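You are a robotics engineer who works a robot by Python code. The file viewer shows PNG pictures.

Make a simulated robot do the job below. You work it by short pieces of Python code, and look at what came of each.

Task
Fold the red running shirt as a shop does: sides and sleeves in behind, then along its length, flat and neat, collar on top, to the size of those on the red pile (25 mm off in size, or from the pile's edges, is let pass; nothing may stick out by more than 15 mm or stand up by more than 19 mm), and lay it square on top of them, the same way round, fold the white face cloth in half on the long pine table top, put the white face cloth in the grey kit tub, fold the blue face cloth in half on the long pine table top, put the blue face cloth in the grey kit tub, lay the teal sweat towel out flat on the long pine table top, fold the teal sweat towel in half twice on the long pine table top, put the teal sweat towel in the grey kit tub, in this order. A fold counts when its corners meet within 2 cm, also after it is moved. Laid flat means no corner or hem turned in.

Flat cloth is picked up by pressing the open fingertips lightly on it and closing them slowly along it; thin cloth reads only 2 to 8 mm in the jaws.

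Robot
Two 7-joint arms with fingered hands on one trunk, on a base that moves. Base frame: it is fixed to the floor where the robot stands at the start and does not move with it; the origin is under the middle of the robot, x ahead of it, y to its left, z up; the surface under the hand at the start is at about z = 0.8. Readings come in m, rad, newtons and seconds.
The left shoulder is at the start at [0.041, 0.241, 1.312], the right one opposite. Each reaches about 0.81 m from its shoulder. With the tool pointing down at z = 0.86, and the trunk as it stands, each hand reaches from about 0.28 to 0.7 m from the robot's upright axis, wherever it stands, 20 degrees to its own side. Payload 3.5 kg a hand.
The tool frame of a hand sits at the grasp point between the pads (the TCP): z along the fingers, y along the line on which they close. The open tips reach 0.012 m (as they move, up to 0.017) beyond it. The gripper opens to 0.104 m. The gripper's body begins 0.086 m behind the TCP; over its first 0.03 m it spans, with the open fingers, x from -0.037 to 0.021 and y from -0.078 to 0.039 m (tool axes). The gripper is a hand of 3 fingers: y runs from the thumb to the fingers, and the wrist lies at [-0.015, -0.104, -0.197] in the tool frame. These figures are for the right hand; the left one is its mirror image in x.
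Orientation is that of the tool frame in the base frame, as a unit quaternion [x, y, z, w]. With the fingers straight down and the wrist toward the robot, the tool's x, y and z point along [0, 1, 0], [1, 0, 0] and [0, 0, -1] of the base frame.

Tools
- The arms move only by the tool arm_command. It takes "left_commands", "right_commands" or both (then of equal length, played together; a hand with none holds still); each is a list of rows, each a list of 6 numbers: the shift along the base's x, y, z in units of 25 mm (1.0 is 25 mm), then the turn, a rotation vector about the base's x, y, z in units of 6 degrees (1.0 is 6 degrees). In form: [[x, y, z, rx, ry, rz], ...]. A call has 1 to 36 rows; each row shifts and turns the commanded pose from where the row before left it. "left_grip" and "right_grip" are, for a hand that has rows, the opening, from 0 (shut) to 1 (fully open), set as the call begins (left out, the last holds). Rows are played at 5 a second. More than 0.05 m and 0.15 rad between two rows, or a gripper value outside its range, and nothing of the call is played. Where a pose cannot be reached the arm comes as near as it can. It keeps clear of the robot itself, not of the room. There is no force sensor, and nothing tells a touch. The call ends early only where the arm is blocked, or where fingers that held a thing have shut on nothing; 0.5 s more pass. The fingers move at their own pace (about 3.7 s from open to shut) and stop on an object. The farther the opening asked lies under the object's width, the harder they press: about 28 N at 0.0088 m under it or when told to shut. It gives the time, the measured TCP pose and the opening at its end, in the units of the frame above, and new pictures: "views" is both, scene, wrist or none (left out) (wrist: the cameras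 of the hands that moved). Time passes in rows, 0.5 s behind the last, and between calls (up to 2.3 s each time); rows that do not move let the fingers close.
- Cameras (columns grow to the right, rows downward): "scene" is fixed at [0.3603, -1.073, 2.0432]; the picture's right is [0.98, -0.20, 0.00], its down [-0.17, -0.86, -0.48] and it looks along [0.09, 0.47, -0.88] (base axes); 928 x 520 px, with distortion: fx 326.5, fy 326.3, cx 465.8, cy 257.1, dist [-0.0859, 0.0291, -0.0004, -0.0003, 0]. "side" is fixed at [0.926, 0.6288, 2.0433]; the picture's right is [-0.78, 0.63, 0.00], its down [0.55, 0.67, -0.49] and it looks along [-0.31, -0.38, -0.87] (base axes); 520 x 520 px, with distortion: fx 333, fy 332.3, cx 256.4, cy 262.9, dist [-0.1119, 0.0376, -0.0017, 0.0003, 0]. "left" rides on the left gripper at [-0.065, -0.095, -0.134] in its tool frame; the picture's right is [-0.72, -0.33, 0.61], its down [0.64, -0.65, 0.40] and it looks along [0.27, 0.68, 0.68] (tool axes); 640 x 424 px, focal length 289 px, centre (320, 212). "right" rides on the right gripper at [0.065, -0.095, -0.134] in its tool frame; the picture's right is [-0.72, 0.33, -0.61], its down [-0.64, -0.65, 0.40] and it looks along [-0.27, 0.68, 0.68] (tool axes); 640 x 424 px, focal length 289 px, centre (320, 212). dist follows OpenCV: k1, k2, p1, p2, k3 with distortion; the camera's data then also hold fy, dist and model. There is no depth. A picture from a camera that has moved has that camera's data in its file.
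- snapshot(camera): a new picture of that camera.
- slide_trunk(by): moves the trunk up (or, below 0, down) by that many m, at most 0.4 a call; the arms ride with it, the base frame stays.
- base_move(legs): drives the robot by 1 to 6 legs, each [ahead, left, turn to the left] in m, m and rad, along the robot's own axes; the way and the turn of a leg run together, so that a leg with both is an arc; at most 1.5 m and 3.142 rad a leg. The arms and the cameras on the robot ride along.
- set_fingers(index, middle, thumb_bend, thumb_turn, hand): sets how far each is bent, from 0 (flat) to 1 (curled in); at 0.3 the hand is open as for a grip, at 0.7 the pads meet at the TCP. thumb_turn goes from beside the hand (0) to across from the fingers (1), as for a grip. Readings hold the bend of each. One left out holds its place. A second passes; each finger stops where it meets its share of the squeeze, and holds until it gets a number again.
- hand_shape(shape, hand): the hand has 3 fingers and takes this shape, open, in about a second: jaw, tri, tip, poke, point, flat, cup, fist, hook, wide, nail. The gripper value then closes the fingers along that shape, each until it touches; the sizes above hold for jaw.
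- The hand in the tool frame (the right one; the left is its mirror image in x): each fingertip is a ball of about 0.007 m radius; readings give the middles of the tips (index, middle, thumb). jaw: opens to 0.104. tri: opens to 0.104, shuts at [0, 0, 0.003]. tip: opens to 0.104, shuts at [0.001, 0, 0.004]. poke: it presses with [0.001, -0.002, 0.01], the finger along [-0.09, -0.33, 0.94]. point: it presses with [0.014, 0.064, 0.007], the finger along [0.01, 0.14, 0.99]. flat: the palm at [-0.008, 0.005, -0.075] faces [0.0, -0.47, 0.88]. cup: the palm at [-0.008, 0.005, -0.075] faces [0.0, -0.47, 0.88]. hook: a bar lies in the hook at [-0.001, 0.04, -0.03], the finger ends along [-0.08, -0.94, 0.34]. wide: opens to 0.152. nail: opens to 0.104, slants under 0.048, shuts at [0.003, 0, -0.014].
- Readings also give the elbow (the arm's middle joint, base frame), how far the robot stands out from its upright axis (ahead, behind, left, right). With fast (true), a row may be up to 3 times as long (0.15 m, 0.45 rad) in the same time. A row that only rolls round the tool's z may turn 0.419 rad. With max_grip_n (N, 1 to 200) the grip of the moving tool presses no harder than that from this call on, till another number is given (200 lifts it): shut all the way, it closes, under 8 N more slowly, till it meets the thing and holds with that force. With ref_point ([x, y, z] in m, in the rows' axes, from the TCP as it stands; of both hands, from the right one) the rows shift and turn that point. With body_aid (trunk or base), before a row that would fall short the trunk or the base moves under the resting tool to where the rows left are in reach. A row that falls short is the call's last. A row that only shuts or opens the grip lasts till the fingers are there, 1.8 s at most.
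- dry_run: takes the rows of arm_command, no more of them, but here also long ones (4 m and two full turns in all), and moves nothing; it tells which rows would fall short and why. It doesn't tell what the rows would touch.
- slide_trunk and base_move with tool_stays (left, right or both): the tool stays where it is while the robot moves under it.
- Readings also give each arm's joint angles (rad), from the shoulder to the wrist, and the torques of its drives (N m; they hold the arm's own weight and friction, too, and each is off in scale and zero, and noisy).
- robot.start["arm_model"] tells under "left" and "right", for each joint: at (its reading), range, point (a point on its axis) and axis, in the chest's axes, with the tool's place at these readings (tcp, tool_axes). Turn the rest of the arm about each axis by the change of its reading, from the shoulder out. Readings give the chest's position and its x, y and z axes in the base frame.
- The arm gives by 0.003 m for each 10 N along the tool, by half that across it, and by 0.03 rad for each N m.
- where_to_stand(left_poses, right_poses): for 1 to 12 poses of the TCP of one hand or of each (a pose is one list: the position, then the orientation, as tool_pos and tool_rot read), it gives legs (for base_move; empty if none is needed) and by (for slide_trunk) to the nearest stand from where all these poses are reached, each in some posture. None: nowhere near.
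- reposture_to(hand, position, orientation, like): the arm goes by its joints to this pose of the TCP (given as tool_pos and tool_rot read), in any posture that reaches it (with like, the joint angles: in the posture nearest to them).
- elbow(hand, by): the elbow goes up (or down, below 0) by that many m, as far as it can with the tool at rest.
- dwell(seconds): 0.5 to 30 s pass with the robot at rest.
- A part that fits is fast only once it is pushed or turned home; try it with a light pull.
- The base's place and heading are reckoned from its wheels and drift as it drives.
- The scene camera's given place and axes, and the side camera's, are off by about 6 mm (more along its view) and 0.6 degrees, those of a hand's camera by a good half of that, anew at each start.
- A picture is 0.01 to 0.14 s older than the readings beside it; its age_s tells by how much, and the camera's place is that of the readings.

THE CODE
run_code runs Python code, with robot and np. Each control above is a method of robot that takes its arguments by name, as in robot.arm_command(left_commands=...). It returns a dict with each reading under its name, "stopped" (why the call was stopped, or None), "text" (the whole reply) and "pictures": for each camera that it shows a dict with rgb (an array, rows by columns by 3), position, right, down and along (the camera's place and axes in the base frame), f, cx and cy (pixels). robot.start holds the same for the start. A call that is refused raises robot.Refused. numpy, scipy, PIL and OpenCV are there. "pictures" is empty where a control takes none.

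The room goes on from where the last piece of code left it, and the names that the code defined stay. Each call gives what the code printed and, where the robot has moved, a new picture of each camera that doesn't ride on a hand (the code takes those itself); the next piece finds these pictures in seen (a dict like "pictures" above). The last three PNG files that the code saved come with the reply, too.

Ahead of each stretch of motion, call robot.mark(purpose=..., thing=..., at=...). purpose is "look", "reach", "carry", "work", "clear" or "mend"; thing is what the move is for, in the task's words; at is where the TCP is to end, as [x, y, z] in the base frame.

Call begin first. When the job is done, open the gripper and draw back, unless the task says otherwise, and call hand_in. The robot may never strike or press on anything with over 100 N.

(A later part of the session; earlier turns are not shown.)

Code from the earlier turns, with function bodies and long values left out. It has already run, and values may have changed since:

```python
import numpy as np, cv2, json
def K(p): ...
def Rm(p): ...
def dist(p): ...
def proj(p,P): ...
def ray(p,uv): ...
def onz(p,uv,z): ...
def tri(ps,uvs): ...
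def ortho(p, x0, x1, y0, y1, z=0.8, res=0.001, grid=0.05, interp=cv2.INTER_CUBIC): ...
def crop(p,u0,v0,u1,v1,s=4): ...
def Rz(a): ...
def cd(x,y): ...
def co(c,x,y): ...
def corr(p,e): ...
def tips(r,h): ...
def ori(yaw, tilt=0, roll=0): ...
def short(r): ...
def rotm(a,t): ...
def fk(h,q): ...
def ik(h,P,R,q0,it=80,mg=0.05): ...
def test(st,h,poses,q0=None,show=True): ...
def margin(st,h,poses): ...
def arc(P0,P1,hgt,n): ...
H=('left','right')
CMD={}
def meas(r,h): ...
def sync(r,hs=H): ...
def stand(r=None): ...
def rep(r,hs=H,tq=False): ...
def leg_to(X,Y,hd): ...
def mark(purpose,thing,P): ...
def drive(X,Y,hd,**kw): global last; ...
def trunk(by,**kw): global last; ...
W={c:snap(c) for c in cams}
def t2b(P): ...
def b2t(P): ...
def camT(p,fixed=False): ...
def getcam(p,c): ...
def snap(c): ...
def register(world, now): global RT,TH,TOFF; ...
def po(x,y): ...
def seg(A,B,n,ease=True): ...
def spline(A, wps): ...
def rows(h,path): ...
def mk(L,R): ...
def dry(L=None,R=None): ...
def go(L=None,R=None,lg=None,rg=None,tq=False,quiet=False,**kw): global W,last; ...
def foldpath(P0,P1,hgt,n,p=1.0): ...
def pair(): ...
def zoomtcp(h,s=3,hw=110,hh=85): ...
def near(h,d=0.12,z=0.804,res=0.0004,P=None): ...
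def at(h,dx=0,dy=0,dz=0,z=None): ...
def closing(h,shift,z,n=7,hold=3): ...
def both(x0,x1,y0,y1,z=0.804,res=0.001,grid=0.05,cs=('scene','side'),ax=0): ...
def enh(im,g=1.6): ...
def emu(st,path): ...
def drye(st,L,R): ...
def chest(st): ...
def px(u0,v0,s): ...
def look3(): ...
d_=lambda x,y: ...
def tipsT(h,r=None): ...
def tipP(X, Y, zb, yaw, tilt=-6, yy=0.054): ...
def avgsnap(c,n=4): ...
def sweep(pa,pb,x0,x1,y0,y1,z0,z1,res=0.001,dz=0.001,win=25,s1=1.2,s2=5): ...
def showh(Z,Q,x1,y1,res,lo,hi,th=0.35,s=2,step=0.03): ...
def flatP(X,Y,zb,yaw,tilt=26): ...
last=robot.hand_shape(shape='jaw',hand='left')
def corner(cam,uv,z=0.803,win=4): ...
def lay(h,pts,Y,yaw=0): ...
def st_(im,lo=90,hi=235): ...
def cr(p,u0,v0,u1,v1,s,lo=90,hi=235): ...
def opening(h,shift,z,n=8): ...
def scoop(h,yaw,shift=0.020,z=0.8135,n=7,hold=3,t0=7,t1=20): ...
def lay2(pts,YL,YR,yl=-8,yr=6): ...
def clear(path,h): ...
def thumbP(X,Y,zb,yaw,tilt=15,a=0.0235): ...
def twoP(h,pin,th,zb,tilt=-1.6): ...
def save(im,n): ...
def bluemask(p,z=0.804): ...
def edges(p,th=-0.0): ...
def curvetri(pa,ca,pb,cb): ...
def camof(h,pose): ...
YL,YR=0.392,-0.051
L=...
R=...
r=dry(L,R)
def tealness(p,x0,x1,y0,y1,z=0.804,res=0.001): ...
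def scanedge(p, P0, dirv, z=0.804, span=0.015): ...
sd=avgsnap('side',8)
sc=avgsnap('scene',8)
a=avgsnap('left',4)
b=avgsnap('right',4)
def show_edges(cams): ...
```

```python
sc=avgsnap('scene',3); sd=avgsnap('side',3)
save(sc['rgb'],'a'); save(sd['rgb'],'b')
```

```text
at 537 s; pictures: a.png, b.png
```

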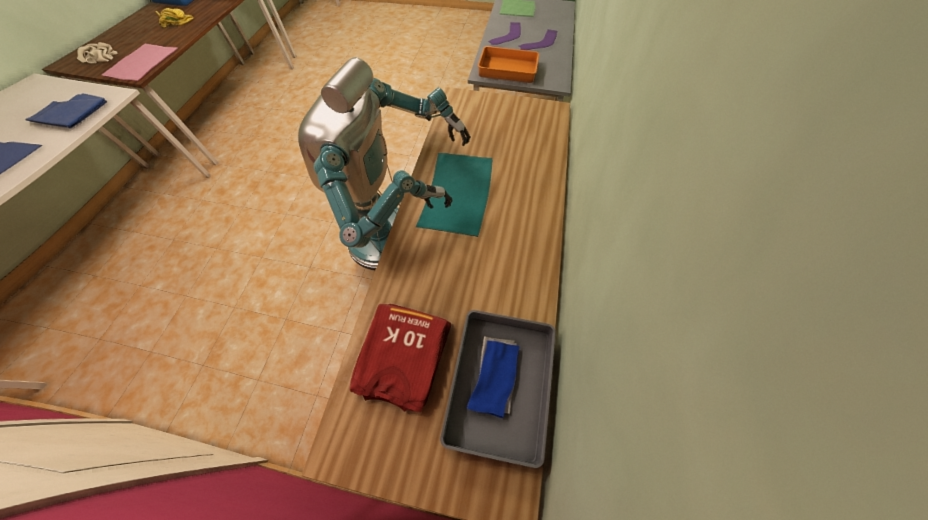

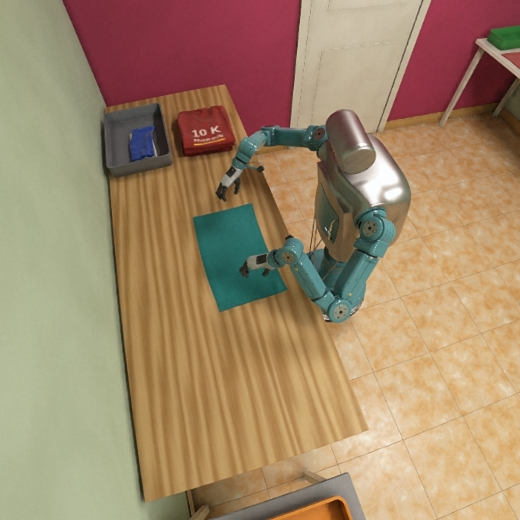

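```python
show_edges([sc,sd])
save(np.hstack([ortho(sc,0.2,0.75,-0.2,0.55,z=0.804,res=0.001),ortho(sd,0.2,0.75,-0.2,0.55,z=0.804,res=0.001)]),'a')
```

```text
X 0.345 [(None, None), (0.412, -0.075)]
X 0.375 [(0.4176, -0.0728), (0.415, -0.0736)]
X 0.43 [(0.4178, -0.071), (0.4172, -0.071)]
X 0.48 [(0.4208, -0.07), (0.4174, -0.0704)]
X 0.53 [(0.4218, -0.0698), (0.421, -0.07)]
X 0.58 [(0.423, -0.0696), (0.4234, -0.0702)]
X 0.605 [(0.4258, -0.0696), (0.4248, -0.072)]
Y -0.05 [(0.633, 0.3412), (0.6338, 0.3418)]
Y 0 [(0.6354, 0.3454), (0.6348, 0.345)]
Y 0.05 [(0.6358, 0.348), (0.636, 0.3478)]
Y 0.1 [(0.6364, None), (0.6366, 0.3484)]
Y 0.14 [(0.6362, None), (0.6366, 0.3484)]
Y 0.17 [(0.6362, None), (0.636, 0.3492)]
Y 0.2 [(0.6352, 0.3484), (0.6356, 0.3482)]
Y 0.25 [(0.6328, 0.3446), (0.6338, None)]
Y 0.3 [(0.6288, 0.3388), (0.6302, None)]
Y 0.35 [(0.6252, 0.3334), (0.6256, 0.3332)]
Y 0.4 [(0.6202, 0.328), (0.6212, 0.327)]
at 537 s; pictures: a.png
```

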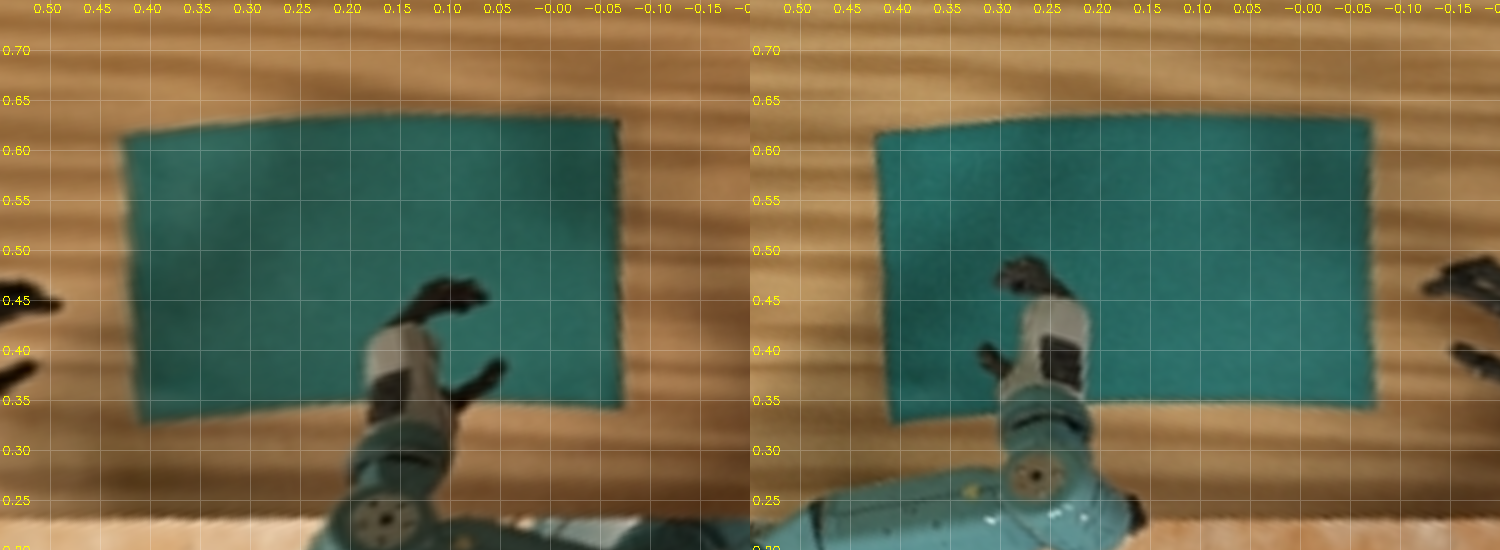

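```python
def ride(st,h):
    s=stand();R=Rz(np.radians(st[2]-s[2]));P,Rr=CMD[h]
    return (np.array([st[0],st[1],0])+R@(P-[s[0],s[1],0]),R@Rr)
def f1paths(A,B,tl=-12,tr=22,Yl=0.185,Ye=-0.05):
    NL=np.array([0.374,0.174,0.8125]);FR=np.array([0.611,0.180,0.8133])
    L=spline(A,[(NL+[0.02,0.03,0.07],ori(-80,2),12),(NL,ori(-88.5,1.5),6)])
    R=spline(B,[(FR+[0,-0.03,0.07],ori(83,2),12),(FR,ori(91.5,1.5),6)])
    L2=spline(L[-1],[(np.array([0.375,Yl,1.06]),ori(-90,0),10),(np.array([0.375,Yl-0.07,0.98]),ori(-90,tl*0.3),4),(np.array([0.375,Ye,0.835]),ori(-90,tl),8)])
    R2=spline(R[-1],[(np.array([0.610,Yl,1.06]),ori(90,2),10),(np.array([0.610,Yl-0.07,0.98]),ori(90,tr*0.3),4),(np.array([0.610,Ye,0.835]),ori(90,tr),8)])
    return L,R,L2,R2
for st in [(0.03,0.15,0,-0.186),(0.02,0.15,0,-0.186),(0.03,0.12,0,-0.186),(0.01,0.13,0,-0.186)]:
    L,R,L2,R2=f1paths(ride(st,'left'),ride(st,'right'))
    print(st,'margins',round(margin(st,'left',L+L2),3),round(margin(st,'right',R+R2),3))
    LL=(L+L2)[1::2];RR=(R+R2)[1::2]
    r=dry(emu(st,LL),emu(st,RR))
```

```text
(0.03, 0.15, 0, -0.186) margins 0.03 0.026
every row is in reach
left fingertips at the last pose, as now bent (base frame): [[0.239, -0.131, 0.825], [0.254, -0.139, 0.825], [0.267, -0.078, 0.839]]
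right fingertips at the last pose, as now bent (base frame): [[0.478, -0.167, 0.843], [0.494, -0.174, 0.843], [0.462, -0.222, 0.821]]
(0.02, 0.15, 0, -0.186) margins 0.039 0.017
every row is in reach
left fingertips at the last pose, as now bent (base frame): [[0.248, -0.135, 0.825], [0.263, -0.142, 0.825], [0.277, -0.082, 0.839]]
right fingertips at the last pose, as now bent (base frame): [[0.487, -0.171, 0.843], [0.503, -0.177, 0.843], [0.471, -0.226, 0.821]]
(0.03, 0.12, 0, -0.186) margins 0.026 0.017
every row is in reach
left fingertips at the last pose, as now bent (base frame): [[0.25, -0.103, 0.825], [0.266, -0.111, 0.825], [0.279, -0.05, 0.839]]
right fingertips at the last pose, as now bent (base frame): [[0.489, -0.139, 0.843], [0.505, -0.146, 0.843], [0.473, -0.194, 0.821]]
(0.01, 0.13, 0, -0.186) margins 0.045 0.002
every row is in reach
left fingertips at the last pose, as now bent (base frame): [[0.265, -0.12, 0.825], [0.28, -0.128, 0.825], [0.293, -0.067, 0.839]]
right fingertips at the last pose, as now bent (base frame): [[0.504, -0.156, 0.843], [0.52, -0.163, 0.843], [0.488, -0.211, 0.821]]
at 537 s; pictures: scene, side
```

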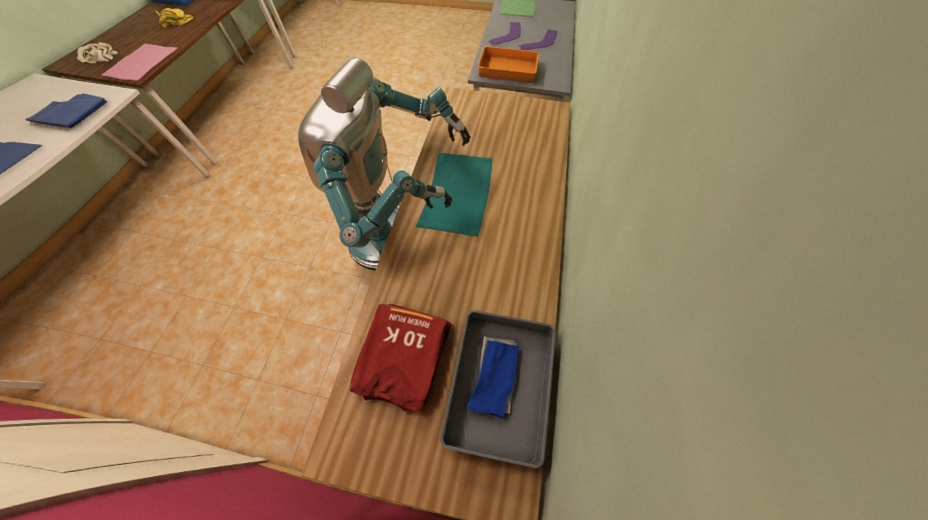

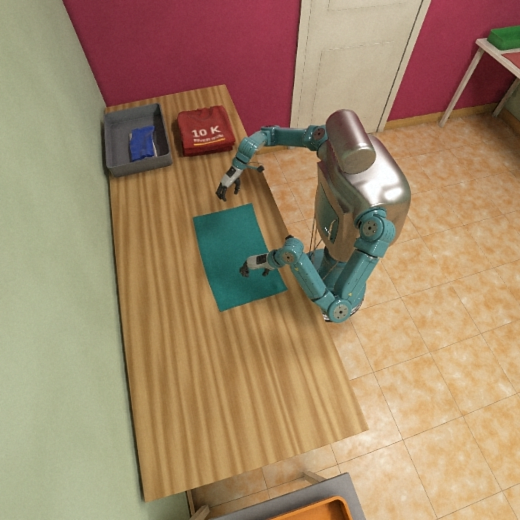

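```python
wl0=avgsnap('left',2);wr0=avgsnap('right',2)
mark('reach','teal sweat towel',(0.374,0.174,0.8125))
drive(0.03,0.15,0)
wl=avgsnap('left',2);wr=avgsnap('right',2)
show_edges([wl0,wr0]);print();show_edges([wl,wr])
save(np.hstack([wl['rgb'],wr['rgb']]),'a')
save(np.hstack([ortho(wl,0.2,1.0,-0.3,0.6,z=0.803,res=0.001),ortho(wr,0.2,1.0,-0.3,0.6,z=0.803,res=0.001)]),'b')
save(np.hstack([ortho(wl0,0.2,1.0,-0.3,0.6,z=0.803,res=0.001),ortho(wr0,0.2,1.0,-0.3,0.6,z=0.803,res=0.001)]),'c')
```

```text
t 538.4 stopped None stand [ 0.03   0.151 -0.117 -0.186]
  left [0.5401 0.3407 0.94  ] d(mm) [0. 0. 0.] drot [0. 0. 0.] w 0.0465 tipz [0.9309 0.9312 0.9282] q [ 0.87  0.59 -0.4   2.21  0.73 -1.75  0.45]
  right [ 0.5456 -0.0592  0.9401] d(mm) [0. 0. 0.] drot [0. 0. 0.] w 0.0473 tipz [0.9317 0.9313 0.9277] q [ 1.03  0.89 -0.64  2.17  0.96 -1.45  0.54]
X 0.345 [(None, None), (None, None)]
X 0.375 [(None, None), (None, None)]
X 0.43 [(0.4186, None), (None, -0.069)]
X 0.48 [(0.4198, None), (None, -0.0676)]
X 0.53 [(None, None), (None, None)]
X 0.58 [(0.425, None), (None, -0.0676)]
X 0.605 [(0.427, None), (None, -0.0688)]
Y -0.05 [(None, None), (None, None)]
Y 0 [(0.6374, None), (0.6368, None)]
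Y 0.05 [(0.6386, None), (0.639, None)]
Y 0.1 [(0.6388, None), (0.6396, None)]
Y 0.14 [(0.6384, None), (0.6396, None)]
Y 0.17 [(0.6384, None), (0.6396, None)]
Y 0.2 [(0.6378, None), (0.6388, None)]
Y 0.25 [(0.635, None), (0.6362, None)]
Y 0.3 [(0.6324, None), (0.6342, None)]
Y 0.35 [(0.6256, None), (0.6278, None)]
Y 0.4 [(None, None), (None, None)]

X 0.345 [(None, None), (None, None)]
X 0.375 [(None, None), (None, None)]
X 0.43 [(None, None), (None, None)]
X 0.48 [(None, None), (None, -0.068)]
X 0.53 [(0.4222, None), (None, -0.0684)]
X 0.58 [(0.425, None), (None, -0.0678)]
X 0.605 [(None, None), (None, -0.0682)]
Y -0.05 [(None, None), (0.6372, None)]
Y 0 [(0.638, None), (0.6384, None)]
Y 0.05 [(0.639, None), (0.6394, None)]
Y 0.1 [(0.6394, None), (0.64, None)]
Y 0.14 [(0.6394, None), (0.6402, None)]
Y 0.17 [(0.6392, None), (0.64, None)]
Y 0.2 [(0.6386, None), (0.6394, None)]
Y 0.25 [(0.6362, None), (0.637, None)]
Y 0.3 [(0.6332, None), (0.6342, None)]
Y 0.35 [(0.6276, None), (None, None)]
Y 0.4 [(None, None), (None, None)]
at 538 s; pictures: scene, side, a.png, b.png, c.png
```

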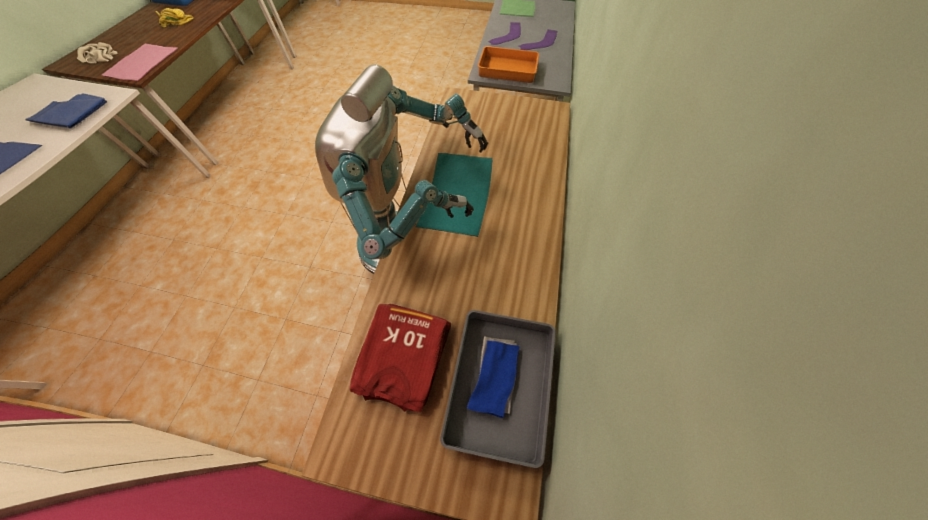

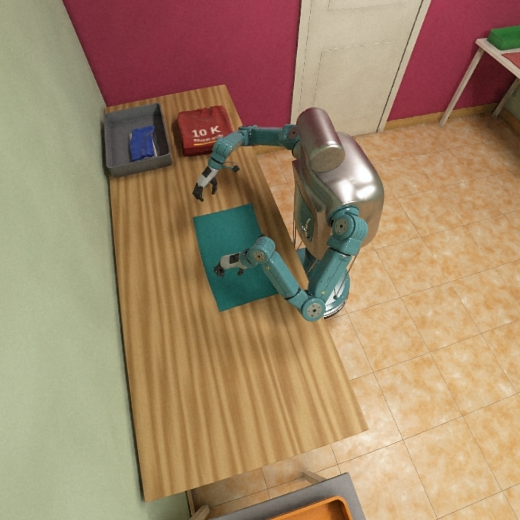

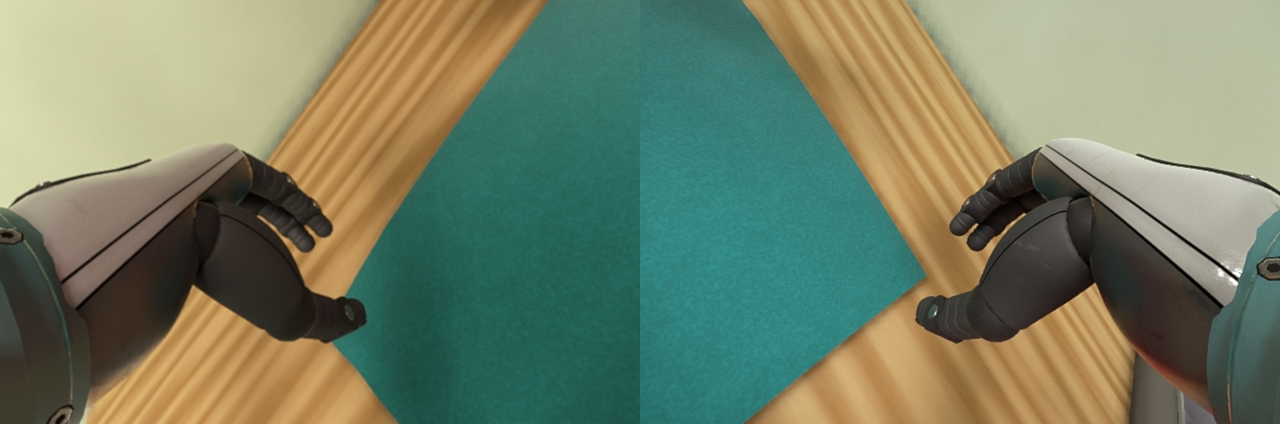

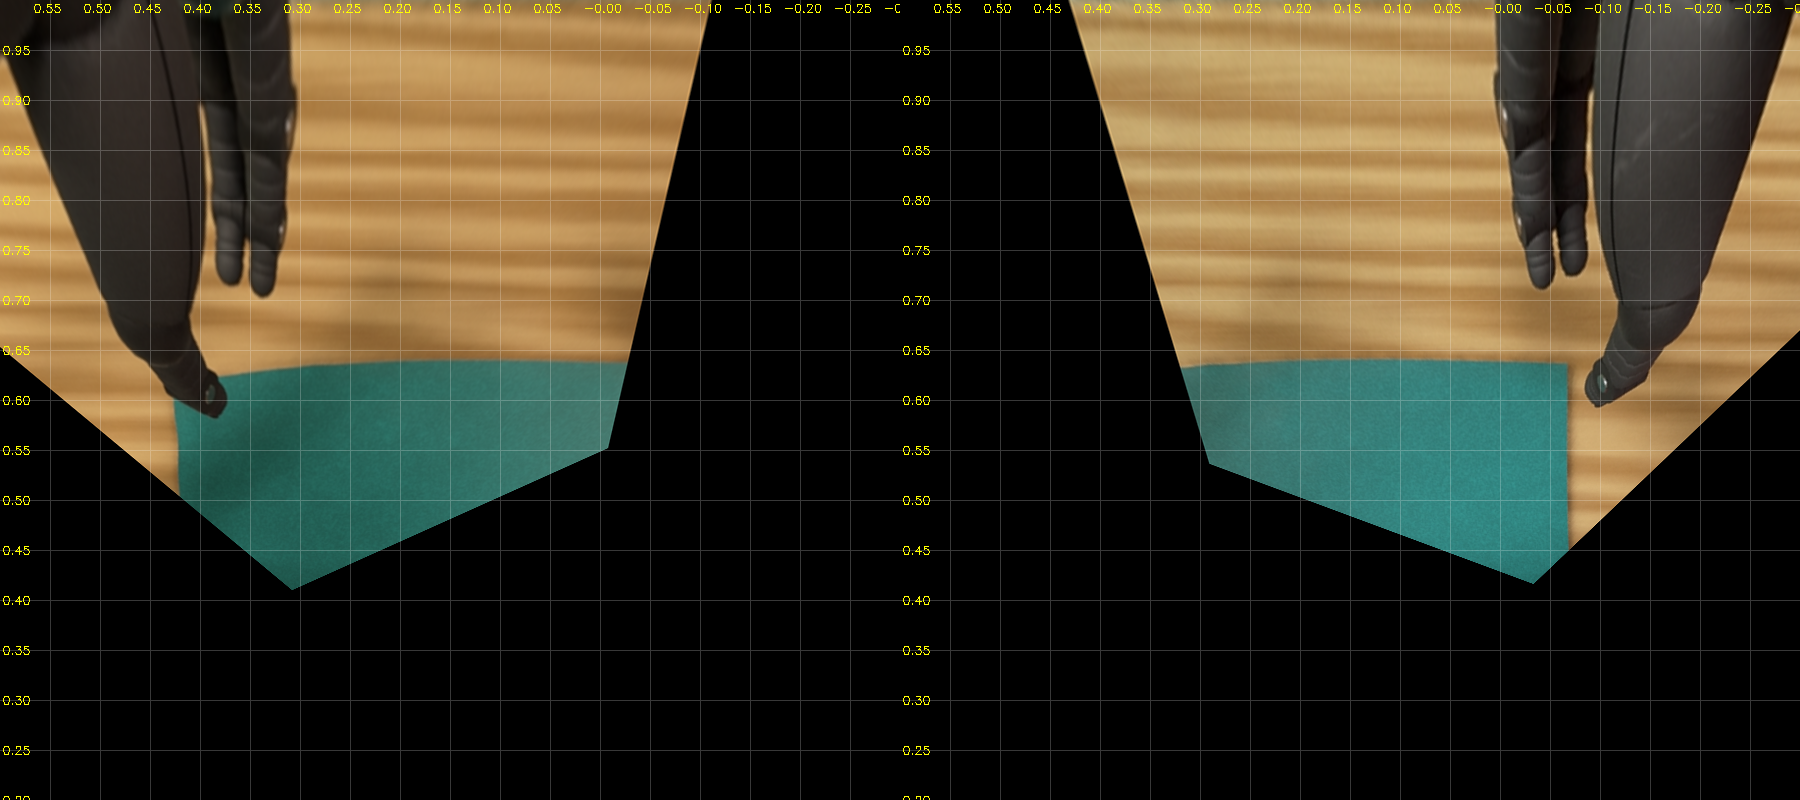

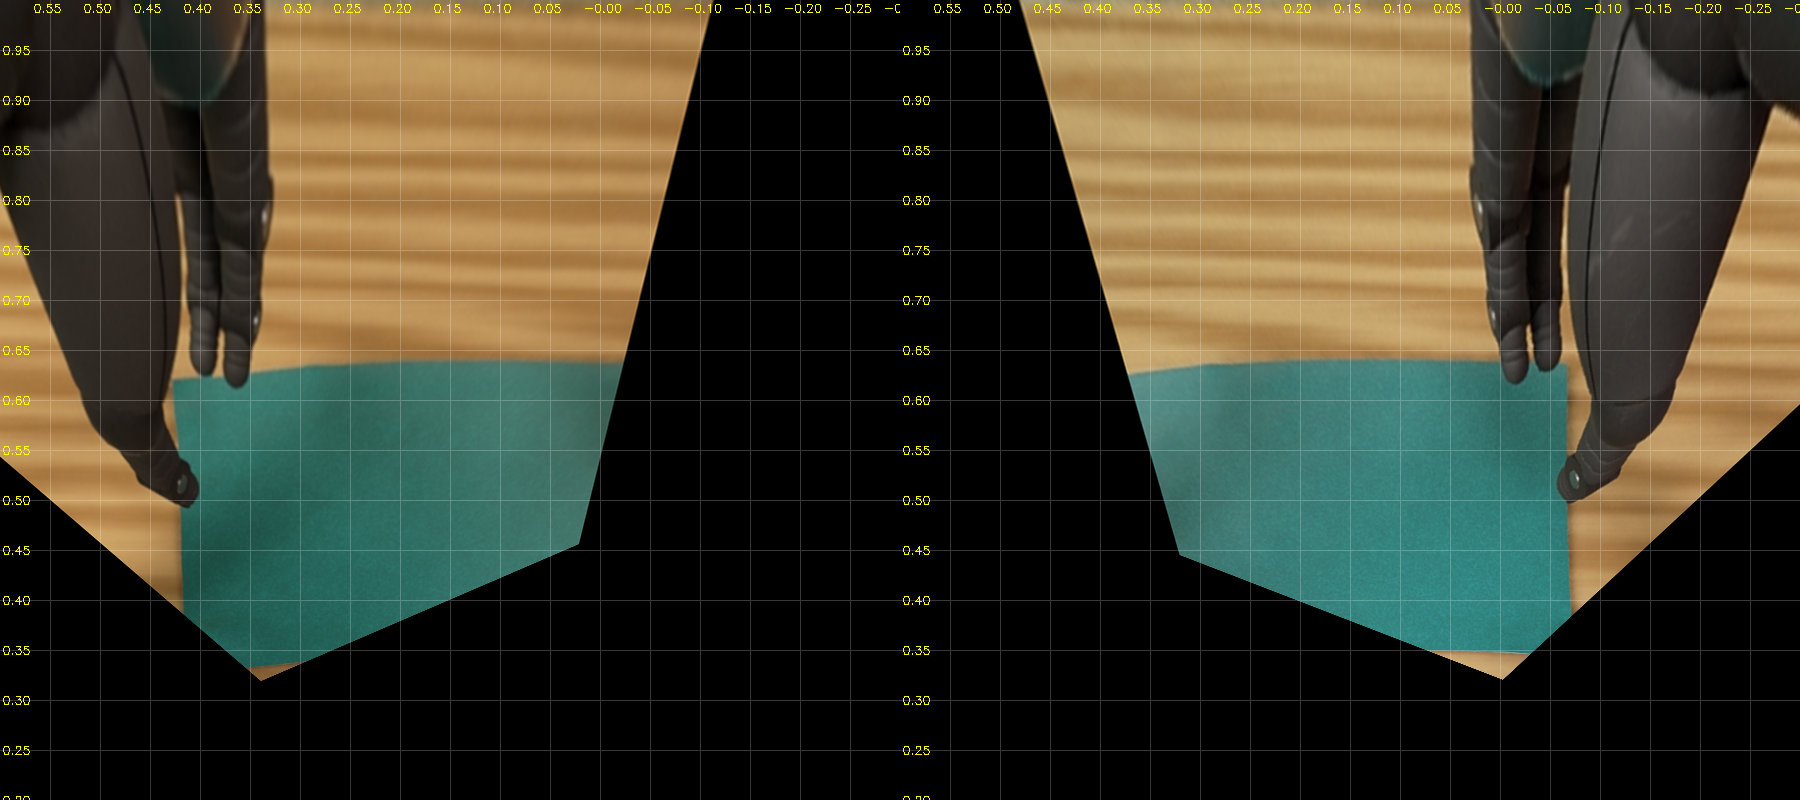

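```python
NL=np.array([0.376,0.1755,0.8125]);FR=np.array([0.613,0.182,0.8133])
L=spline(CMD['left'],[(NL+[0.02,0.03,0.065],ori(-80,2),11),(NL+[0,0,0.014],ori(-89.5,1.5),5)])
R=spline(CMD['right'],[(FR+[0,-0.03,0.065],ori(82,2),11),(FR+[0,0,0.014],ori(90.5,1.5),5)])
r=dry(L,R)
if 'fall short' not in r['text']:
    mark('reach','teal sweat towel',NL)
    go(L,R,0.37,0.37,views='wrist',tq=True)
    wl=W['left'];wr=W['right']
    show_edges([wl,wr])
    save(np.hstack([wl['rgb'],wr['rgb']]),'a')
```

```text
every row is in reach
left fingertips at the last pose, as now bent (base frame): [[0.401, 0.011, 0.824], [0.417, 0.004, 0.824], [0.429, 0.067, 0.823]]
right fingertips at the last pose, as now bent (base frame): [[0.646, -0.014, 0.825], [0.662, -0.02, 0.825], [0.629, -0.073, 0.824]]
t 542.1 stopped None stand [ 0.03   0.151 -0.117 -0.185]
  left [0.376  0.1757 0.827 ] d(mm) [0.  0.2 0.5] drot [ 0.  -0.2  0.1] w 0.0374 tipz [0.8163 0.8165 0.8163] q [ 0.7   0.44 -0.79  2.24  1.04 -1.52 -0.33]
    tq [10.62, 0.25, 4.14, 3.78, 0.2, 0.67, 0.09] tips [[-0.0064, 0.0258, 0.0044], [0.011, 0.0261, 0.0042], [-0.0005, -0.0273, 0.003]] bend [0.56, 0.55, 0.56, 1.0]
  right [0.6123 0.182  0.8279] d(mm) [-0.7 -0.   0.6] drot [0.2 0.1 0.1] w 0.0372 tipz [0.8178 0.8174 0.8169] q [ 1.3   0.05 -0.93  0.94  1.37 -1.3  -0.95]
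    tq [14.32, -1.07, 3.27, 4.11, 0.44, 0.32, 0.04] tips [[0.0056, 0.0261, 0.0039], [-0.0113, 0.0259, 0.0043], [0.0, -0.0268, 0.0032]] bend [0.56, 0.55, 0.56, 1.0]
X 0.345 [(None, None), (None, None)]
X 0.375 [(None, None), (None, None)]
X 0.43 [(None, None), (None, None)]
X 0.48 [(None, None), (0.4274, None)]
X 0.53 [(None, None), (0.4272, None)]
X 0.58 [(None, None), (None, None)]
X 0.605 [(None, None), (None, None)]
Y -0.05 [(None, None), (None, None)]
Y 0 [(None, 0.3388), (None, None)]
Y 0.05 [(None, 0.3442), (None, None)]
Y 0.1 [(None, 0.3468), (None, None)]
Y 0.14 [(None, 0.346), (0.6382, None)]
Y 0.17 [(None, 0.347), (None, None)]
Y 0.2 [(None, 0.3454), (None, None)]
Y 0.25 [(None, 0.342), (None, None)]
Y 0.3 [(None, None), (None, None)]
Y 0.35 [(None, None), (None, None)]
Y 0.4 [(None, None), (0.6206, None)]
at 542 s; pictures: scene, side, a.png
```

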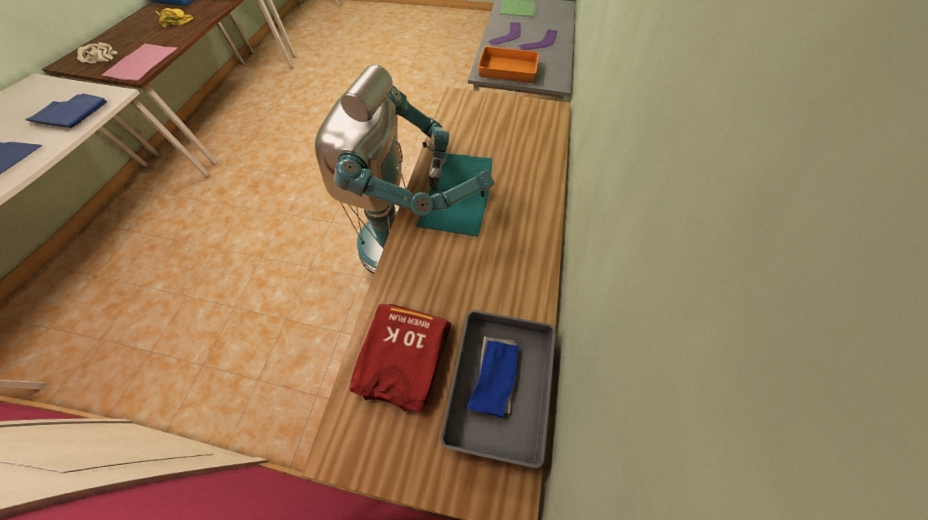

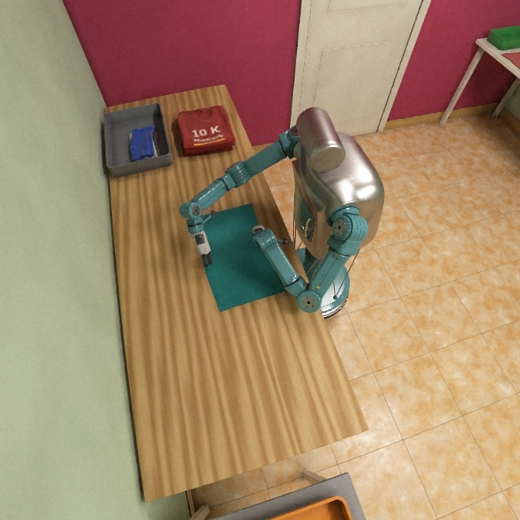

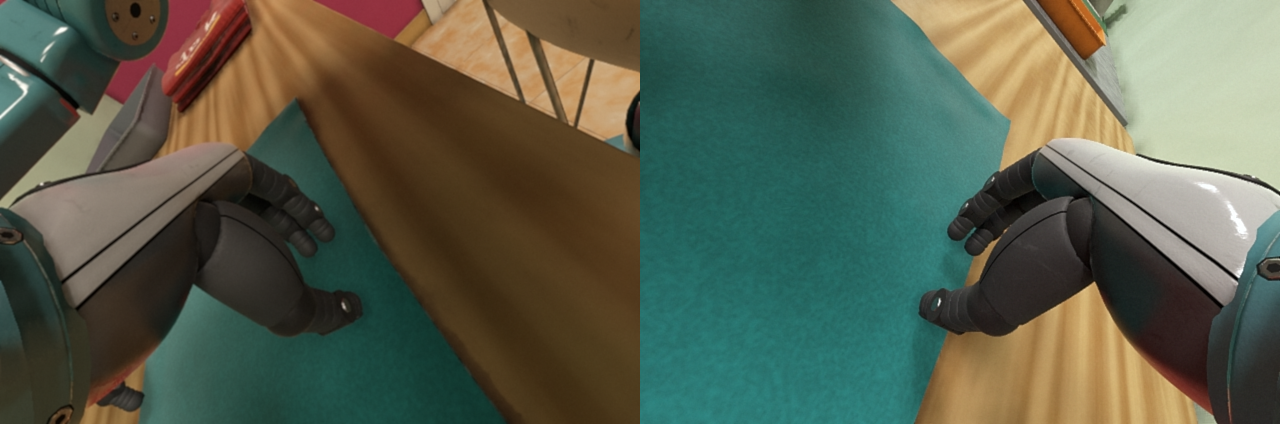

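```python
L=seg(CMD['left'],(NL+[0,0,-0.0003],ori(-89.5,1.5)),3);R=seg(CMD['right'],(FR+[0,0,-0.0008],ori(90.5,1.5)),3)
go(L,R,tq=True)
```

```text
t 543.0 stopped None stand [ 0.03   0.151 -0.117 -0.185]
  left [0.3756 0.1753 0.8143] d(mm) [-0.4 -0.2  2.1] drot [-0.1 -0.4  0.1] w 0.0377 tipz [0.8036 0.8039 0.8035] q [ 0.67  0.45 -0.8   2.22  1.02 -1.48 -0.36]
    tq [9.1, 0.58, 2.16, 2.75, 0.03, 0.1, 0.19] tips [[-0.0064, 0.0258, 0.0044], [0.011, 0.0261, 0.0042], [0.0002, -0.0267, 0.0031]] bend [0.56, 0.55, 0.56, 1.0]
  right [0.6123 0.1819 0.8156] d(mm) [-0.7 -0.1  3.1] drot [ 0.3 -0.   0.1] w 0.0372 tipz [0.8055 0.8051 0.8046] q [ 1.28  0.04 -0.93  0.91  1.36 -1.28 -0.98]
    tq [11.92, -1.86, 1.75, 2.54, 0.17, 0.11, 0.01] tips [[0.0056, 0.0261, 0.0039], [-0.0113, 0.0259, 0.0043], [0.0, -0.0268, 0.0032]] bend [0.56, 0.55, 0.56, 1.0]
at 543 s; pictures: scene, side
```

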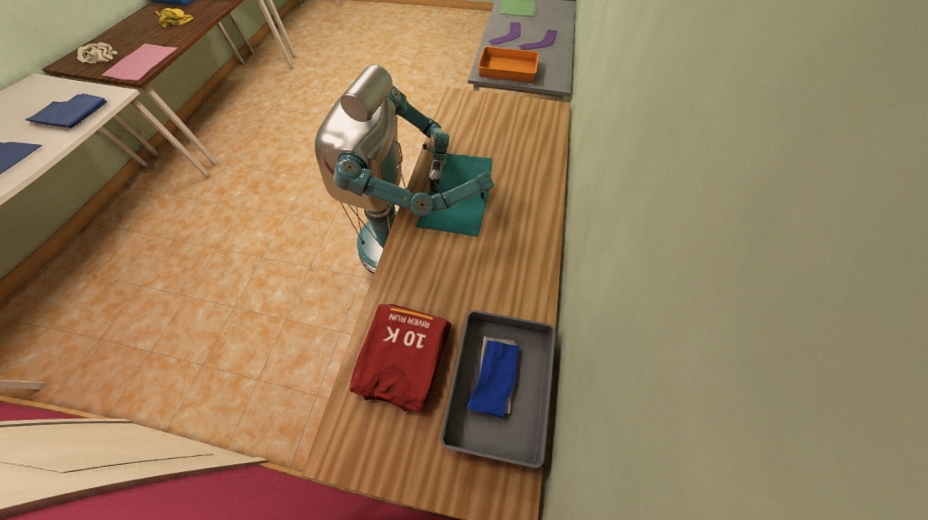

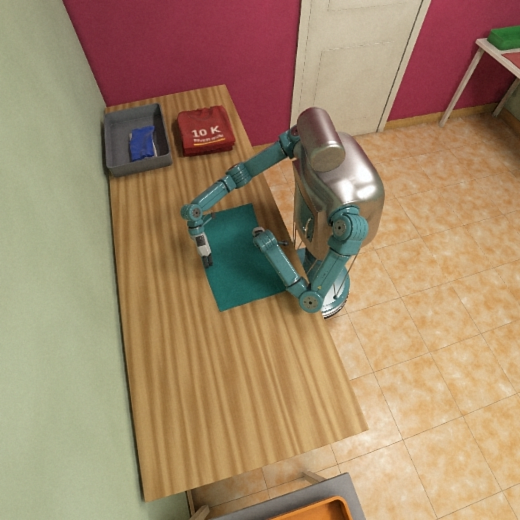

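```python
go(closing('left',0,0.8123,6,3),closing('right',0,0.8134,6,3),0,0,views='wrist',tq=True)
save(np.hstack([W['left']['rgb'],W['right']['rgb']]),'a')
```

```text
t 546.7 stopped None stand [ 0.03   0.151 -0.117 -0.185]
  left [0.3753 0.175  0.8151] d(mm) [-0.7 -0.5  2.8] drot [-0.1 -0.4  0. ] w 0.0 tipz [0.8037 0.8027 0.8038] q [ 0.67  0.45 -0.8   2.22  1.02 -1.48 -0.36]
    tq [8.85, 0.8, 2.34, 2.28, -0.23, -0.07, 0.08] tips [[-0.0065, 0.0042, 0.0045], [0.0102, 0.0055, 0.0056], [0.0005, -0.0107, 0.004]] bend [0.7, 0.7, 0.7, 1.0]
  right [0.6126 0.1823 0.816 ] d(mm) [-0.4  0.3  2.6] drot [ 0.  -0.2  0. ] w 0.0 tipz [0.8059 0.8057 0.8039] q [ 1.28  0.04 -0.93  0.92  1.36 -1.28 -0.97]
    tq [11.59, -1.14, 2.07, 2.91, 0.29, -0.01, 0.0] tips [[0.0066, 0.0017, 0.0031], [-0.0074, 0.0034, 0.0034], [0.0011, -0.0111, 0.0048]] bend [0.7, 0.71, 0.69, 1.0]
at 547 s; pictures: scene, side, a.png
```

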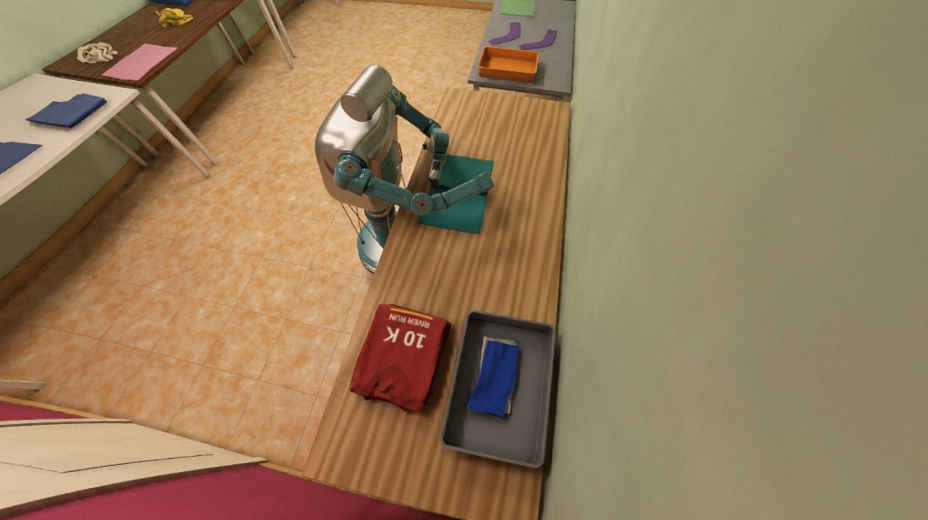

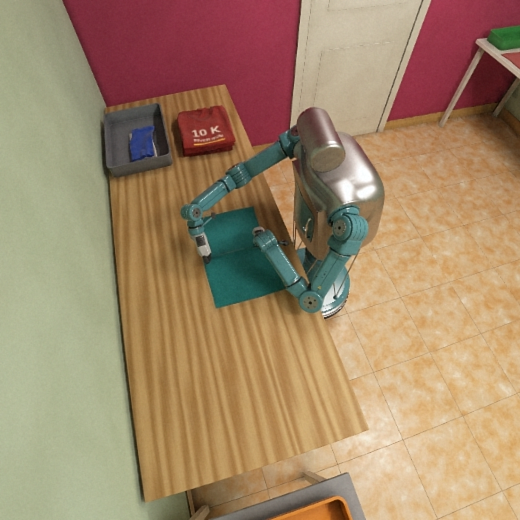

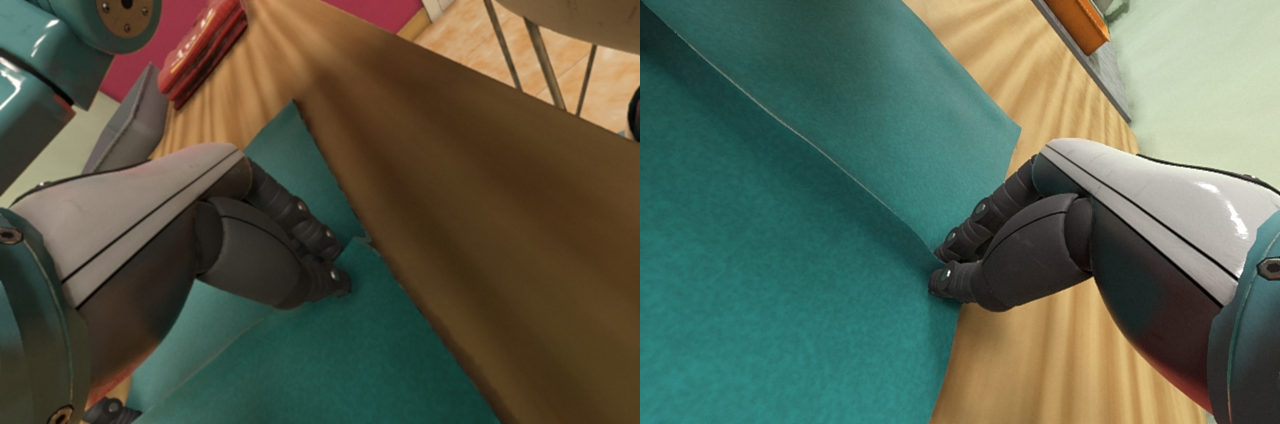

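```python
print(last['time'], CMD['left'][0], CMD['right'][0])
sc=avgsnap('scene',3); sd=avgsnap('side',3)
for X in (0.36,0.385,0.43,0.48,0.53,0.58,0.605):
    row=[]
    for c in (sc,sd):
        l=scanedge(c,(X,0.40),(0,1),span=0.02);r_=scanedge(c,(X,-0.055),(0,-1),span=0.02);row.append((None if l is None else round(float(l[1]),4),None if r_ is None else round(float(r_[1]),4)))
    print('X',X,row)
save(np.hstack([ortho(sc,0.2,0.75,-0.2,0.55,z=0.804,res=0.001),ortho(sd,0.2,0.75,-0.2,0.55,z=0.804,res=0.001)]),'a')
```

```text
546.7 [0.376  0.1755 0.8123] [0.613  0.182  0.8134]
X 0.36 [(None, -0.0538), (0.4048, -0.0546)]
X 0.385 [(None, -0.0536), (0.4056, -0.0552)]
X 0.43 [(0.408, -0.0558), (0.4076, -0.0568)]
X 0.48 [(0.4094, -0.0562), (0.4078, -0.058)]
X 0.53 [(0.4092, -0.0572), (0.408, -0.0648)]
X 0.58 [(0.4068, -0.0568), (0.4072, None)]
X 0.605 [(0.407, -0.0568), (0.4072, None)]
at 547 s; pictures: a.png
```

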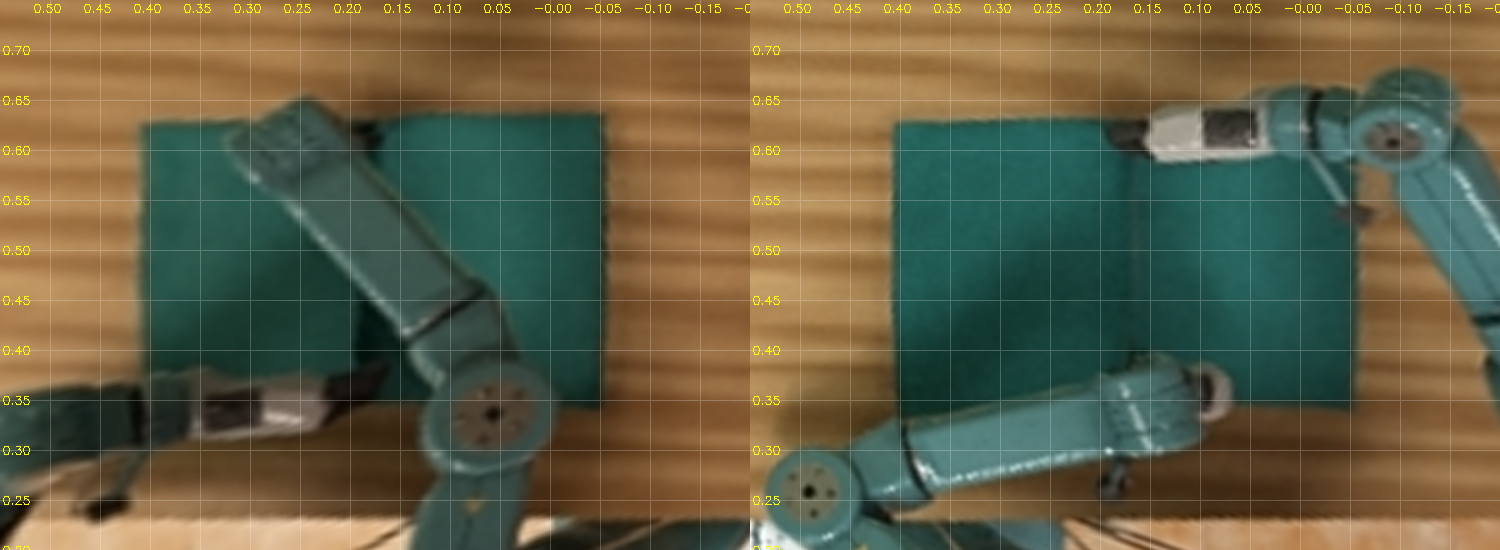

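```python
L=spline(CMD['left'],[(np.array([0.376,0.177,0.86]),ori(-90,1),3),(np.array([0.376,0.183,1.046]),ori(-90,-1),9)])
R=spline(CMD['right'],[(np.array([0.613,0.184,0.861]),ori(90,2),3),(np.array([0.613,0.190,1.047]),ori(90,3),9)])
r=dry(L,R)
if 'fall short' not in r['text']:
    mark('work','teal sweat towel',L[-1][0])
    go(L,R,views='wrist',tq=True)
    save(np.hstack([W['left']['rgb'],W['right']['rgb']]),'a')
    sc=avgsnap('scene',2); sd=avgsnap('side',2)
    save(np.hstack([cr(sc,400,120,520,250,6,20,220),cr(sd,170,190,300,320,6,20,220)]),'b')
```

```text
every row is in reach
left fingertips at the last pose, as now bent (base frame): [[0.413, 0.042, 1.042], [0.428, 0.036, 1.042], [0.424, 0.054, 1.043]]
right fingertips at the last pose, as now bent (base frame): [[0.638, -0.032, 1.043], [0.651, -0.036, 1.044], [0.638, -0.047, 1.043]]
t 549.4 stopped None stand [ 0.03   0.151 -0.117 -0.185]
  left [0.3756 0.1828 1.0468] d(mm) [-0.4 -0.2  0.8] drot [-0.   0.3  0.2] w 0.0 tipz [1.0356 1.0341 1.036 ] q [ 1.45  0.39 -0.73  2.2   1.65 -1.69  0.14]
    tq [15.38, -0.46, 5.35, -0.17, -0.06, 0.6, 0.15] tips [[-0.0054, 0.0039, 0.0042], [0.0102, 0.0055, 0.0056], [0.0005, -0.0107, 0.004]] bend [0.7, 0.7, 0.7, 1.0]
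  right [0.613  0.19   1.0472] d(mm) [-0.  -0.   0.2] drot [-0.  -0.2  0. ] w 0.0 tipz [1.0368 1.037  1.0348] q [ 1.69  0.01 -0.83  0.92  1.5  -1.57 -0.72]
    tq [14.93, -0.72, 3.64, 2.64, 0.54, 0.44, -0.04] tips [[0.0066, 0.0025, 0.0035], [-0.0074, 0.0034, 0.0034], [0.0011, -0.0111, 0.0048]] bend [0.7, 0.71, 0.69, 1.0]
at 550 s; pictures: scene, side, a.png, b.png
```

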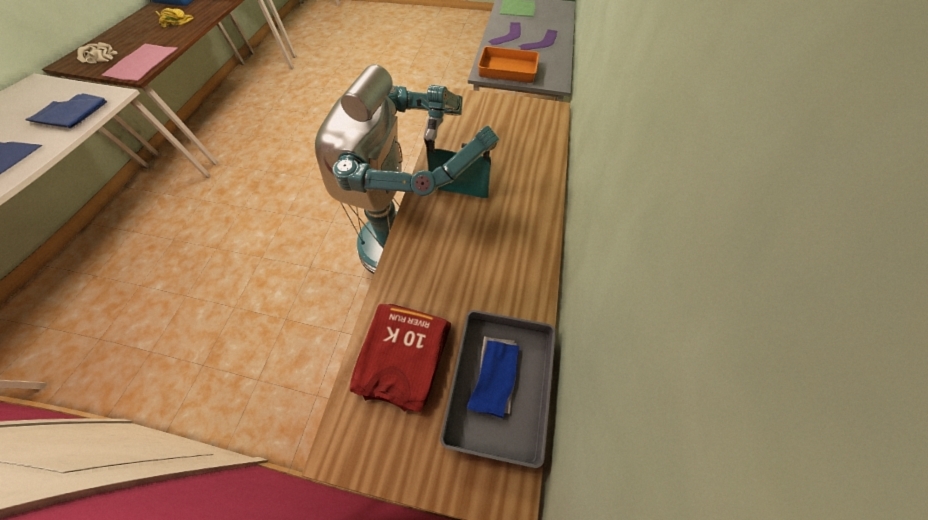

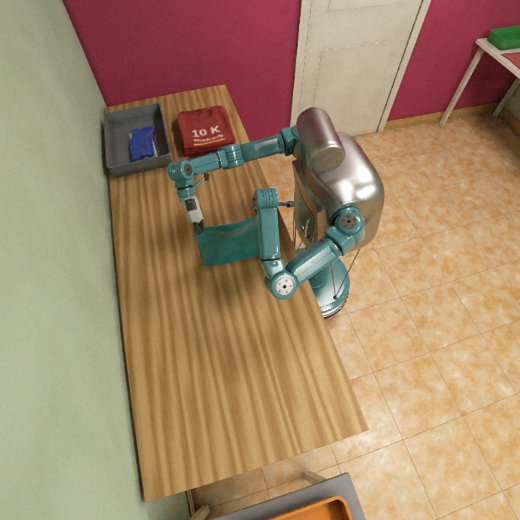

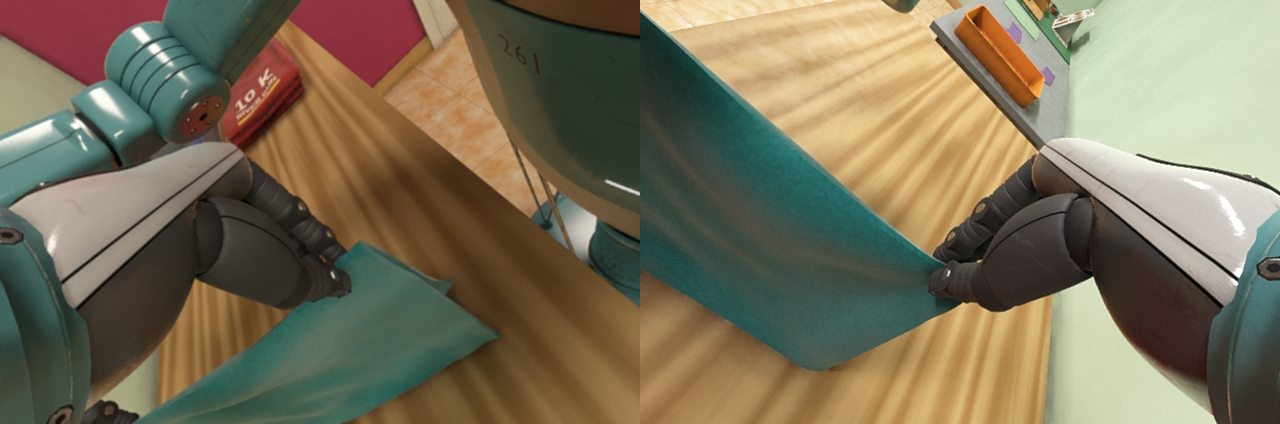

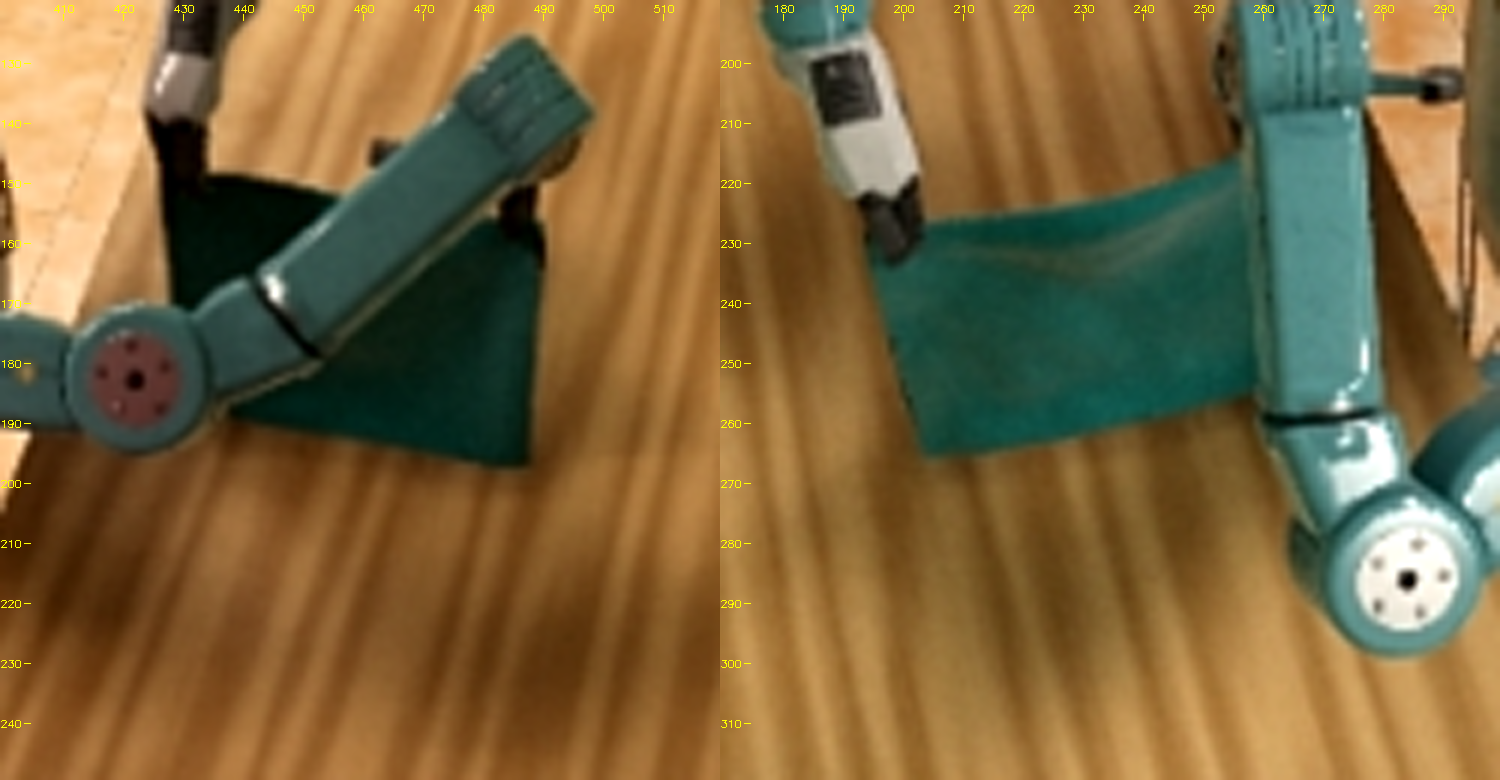

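```python
wl=W['left'];wr=W['right']
for z in (0.803,0.81,0.82):
    print(z,'nearTop',np.round(onz(wl,(500,337),z),3),'nearBot',np.round(onz(wl,(452,283),z),3),'farBot',np.round(onz(sc,(487.5,197.3),z),3),np.round(onz(wr,(190,370),z),3),'farTop',np.round(onz(sd,(203.5,266),z),3))
print(tri([sc,wr],[(487.5,197.3),(190,370)]))
save(np.hstack([cr(wl,330,220,520,400,5,10,200),cr(wr,130,260,320,440-16,5,10,200)[:820]]) if False else cr(wl,300,220,540,424,4,10,200),'a')
save(cr(wr,100,240,340,424,4,10,220),'b')
```

```text
0.803 nearTop [[0.339 0.222 0.803]] nearBot [[0.344 0.149 0.803]] farBot [[0.637 0.162 0.803]] [[0.644 0.166 0.803]] farTop [[0.634 0.203 0.803]]
0.81 nearTop [[0.339 0.223 0.81 ]] nearBot [[0.344 0.152 0.81 ]] farBot [[0.638 0.156 0.81 ]] [[0.642 0.165 0.81 ]] farTop [[0.634 0.207 0.81 ]]
0.82 nearTop [[0.338 0.225 0.82 ]] nearBot [[0.343 0.155 0.82 ]] farBot [[0.638 0.148 0.82 ]] [[0.639 0.162 0.82 ]] farTop [[0.634 0.213 0.82 ]]
(array([0.6401, 0.1638, 0.8039]), [0.0037, 0.0037])
at 550 s; pictures: a.png, b.png
```

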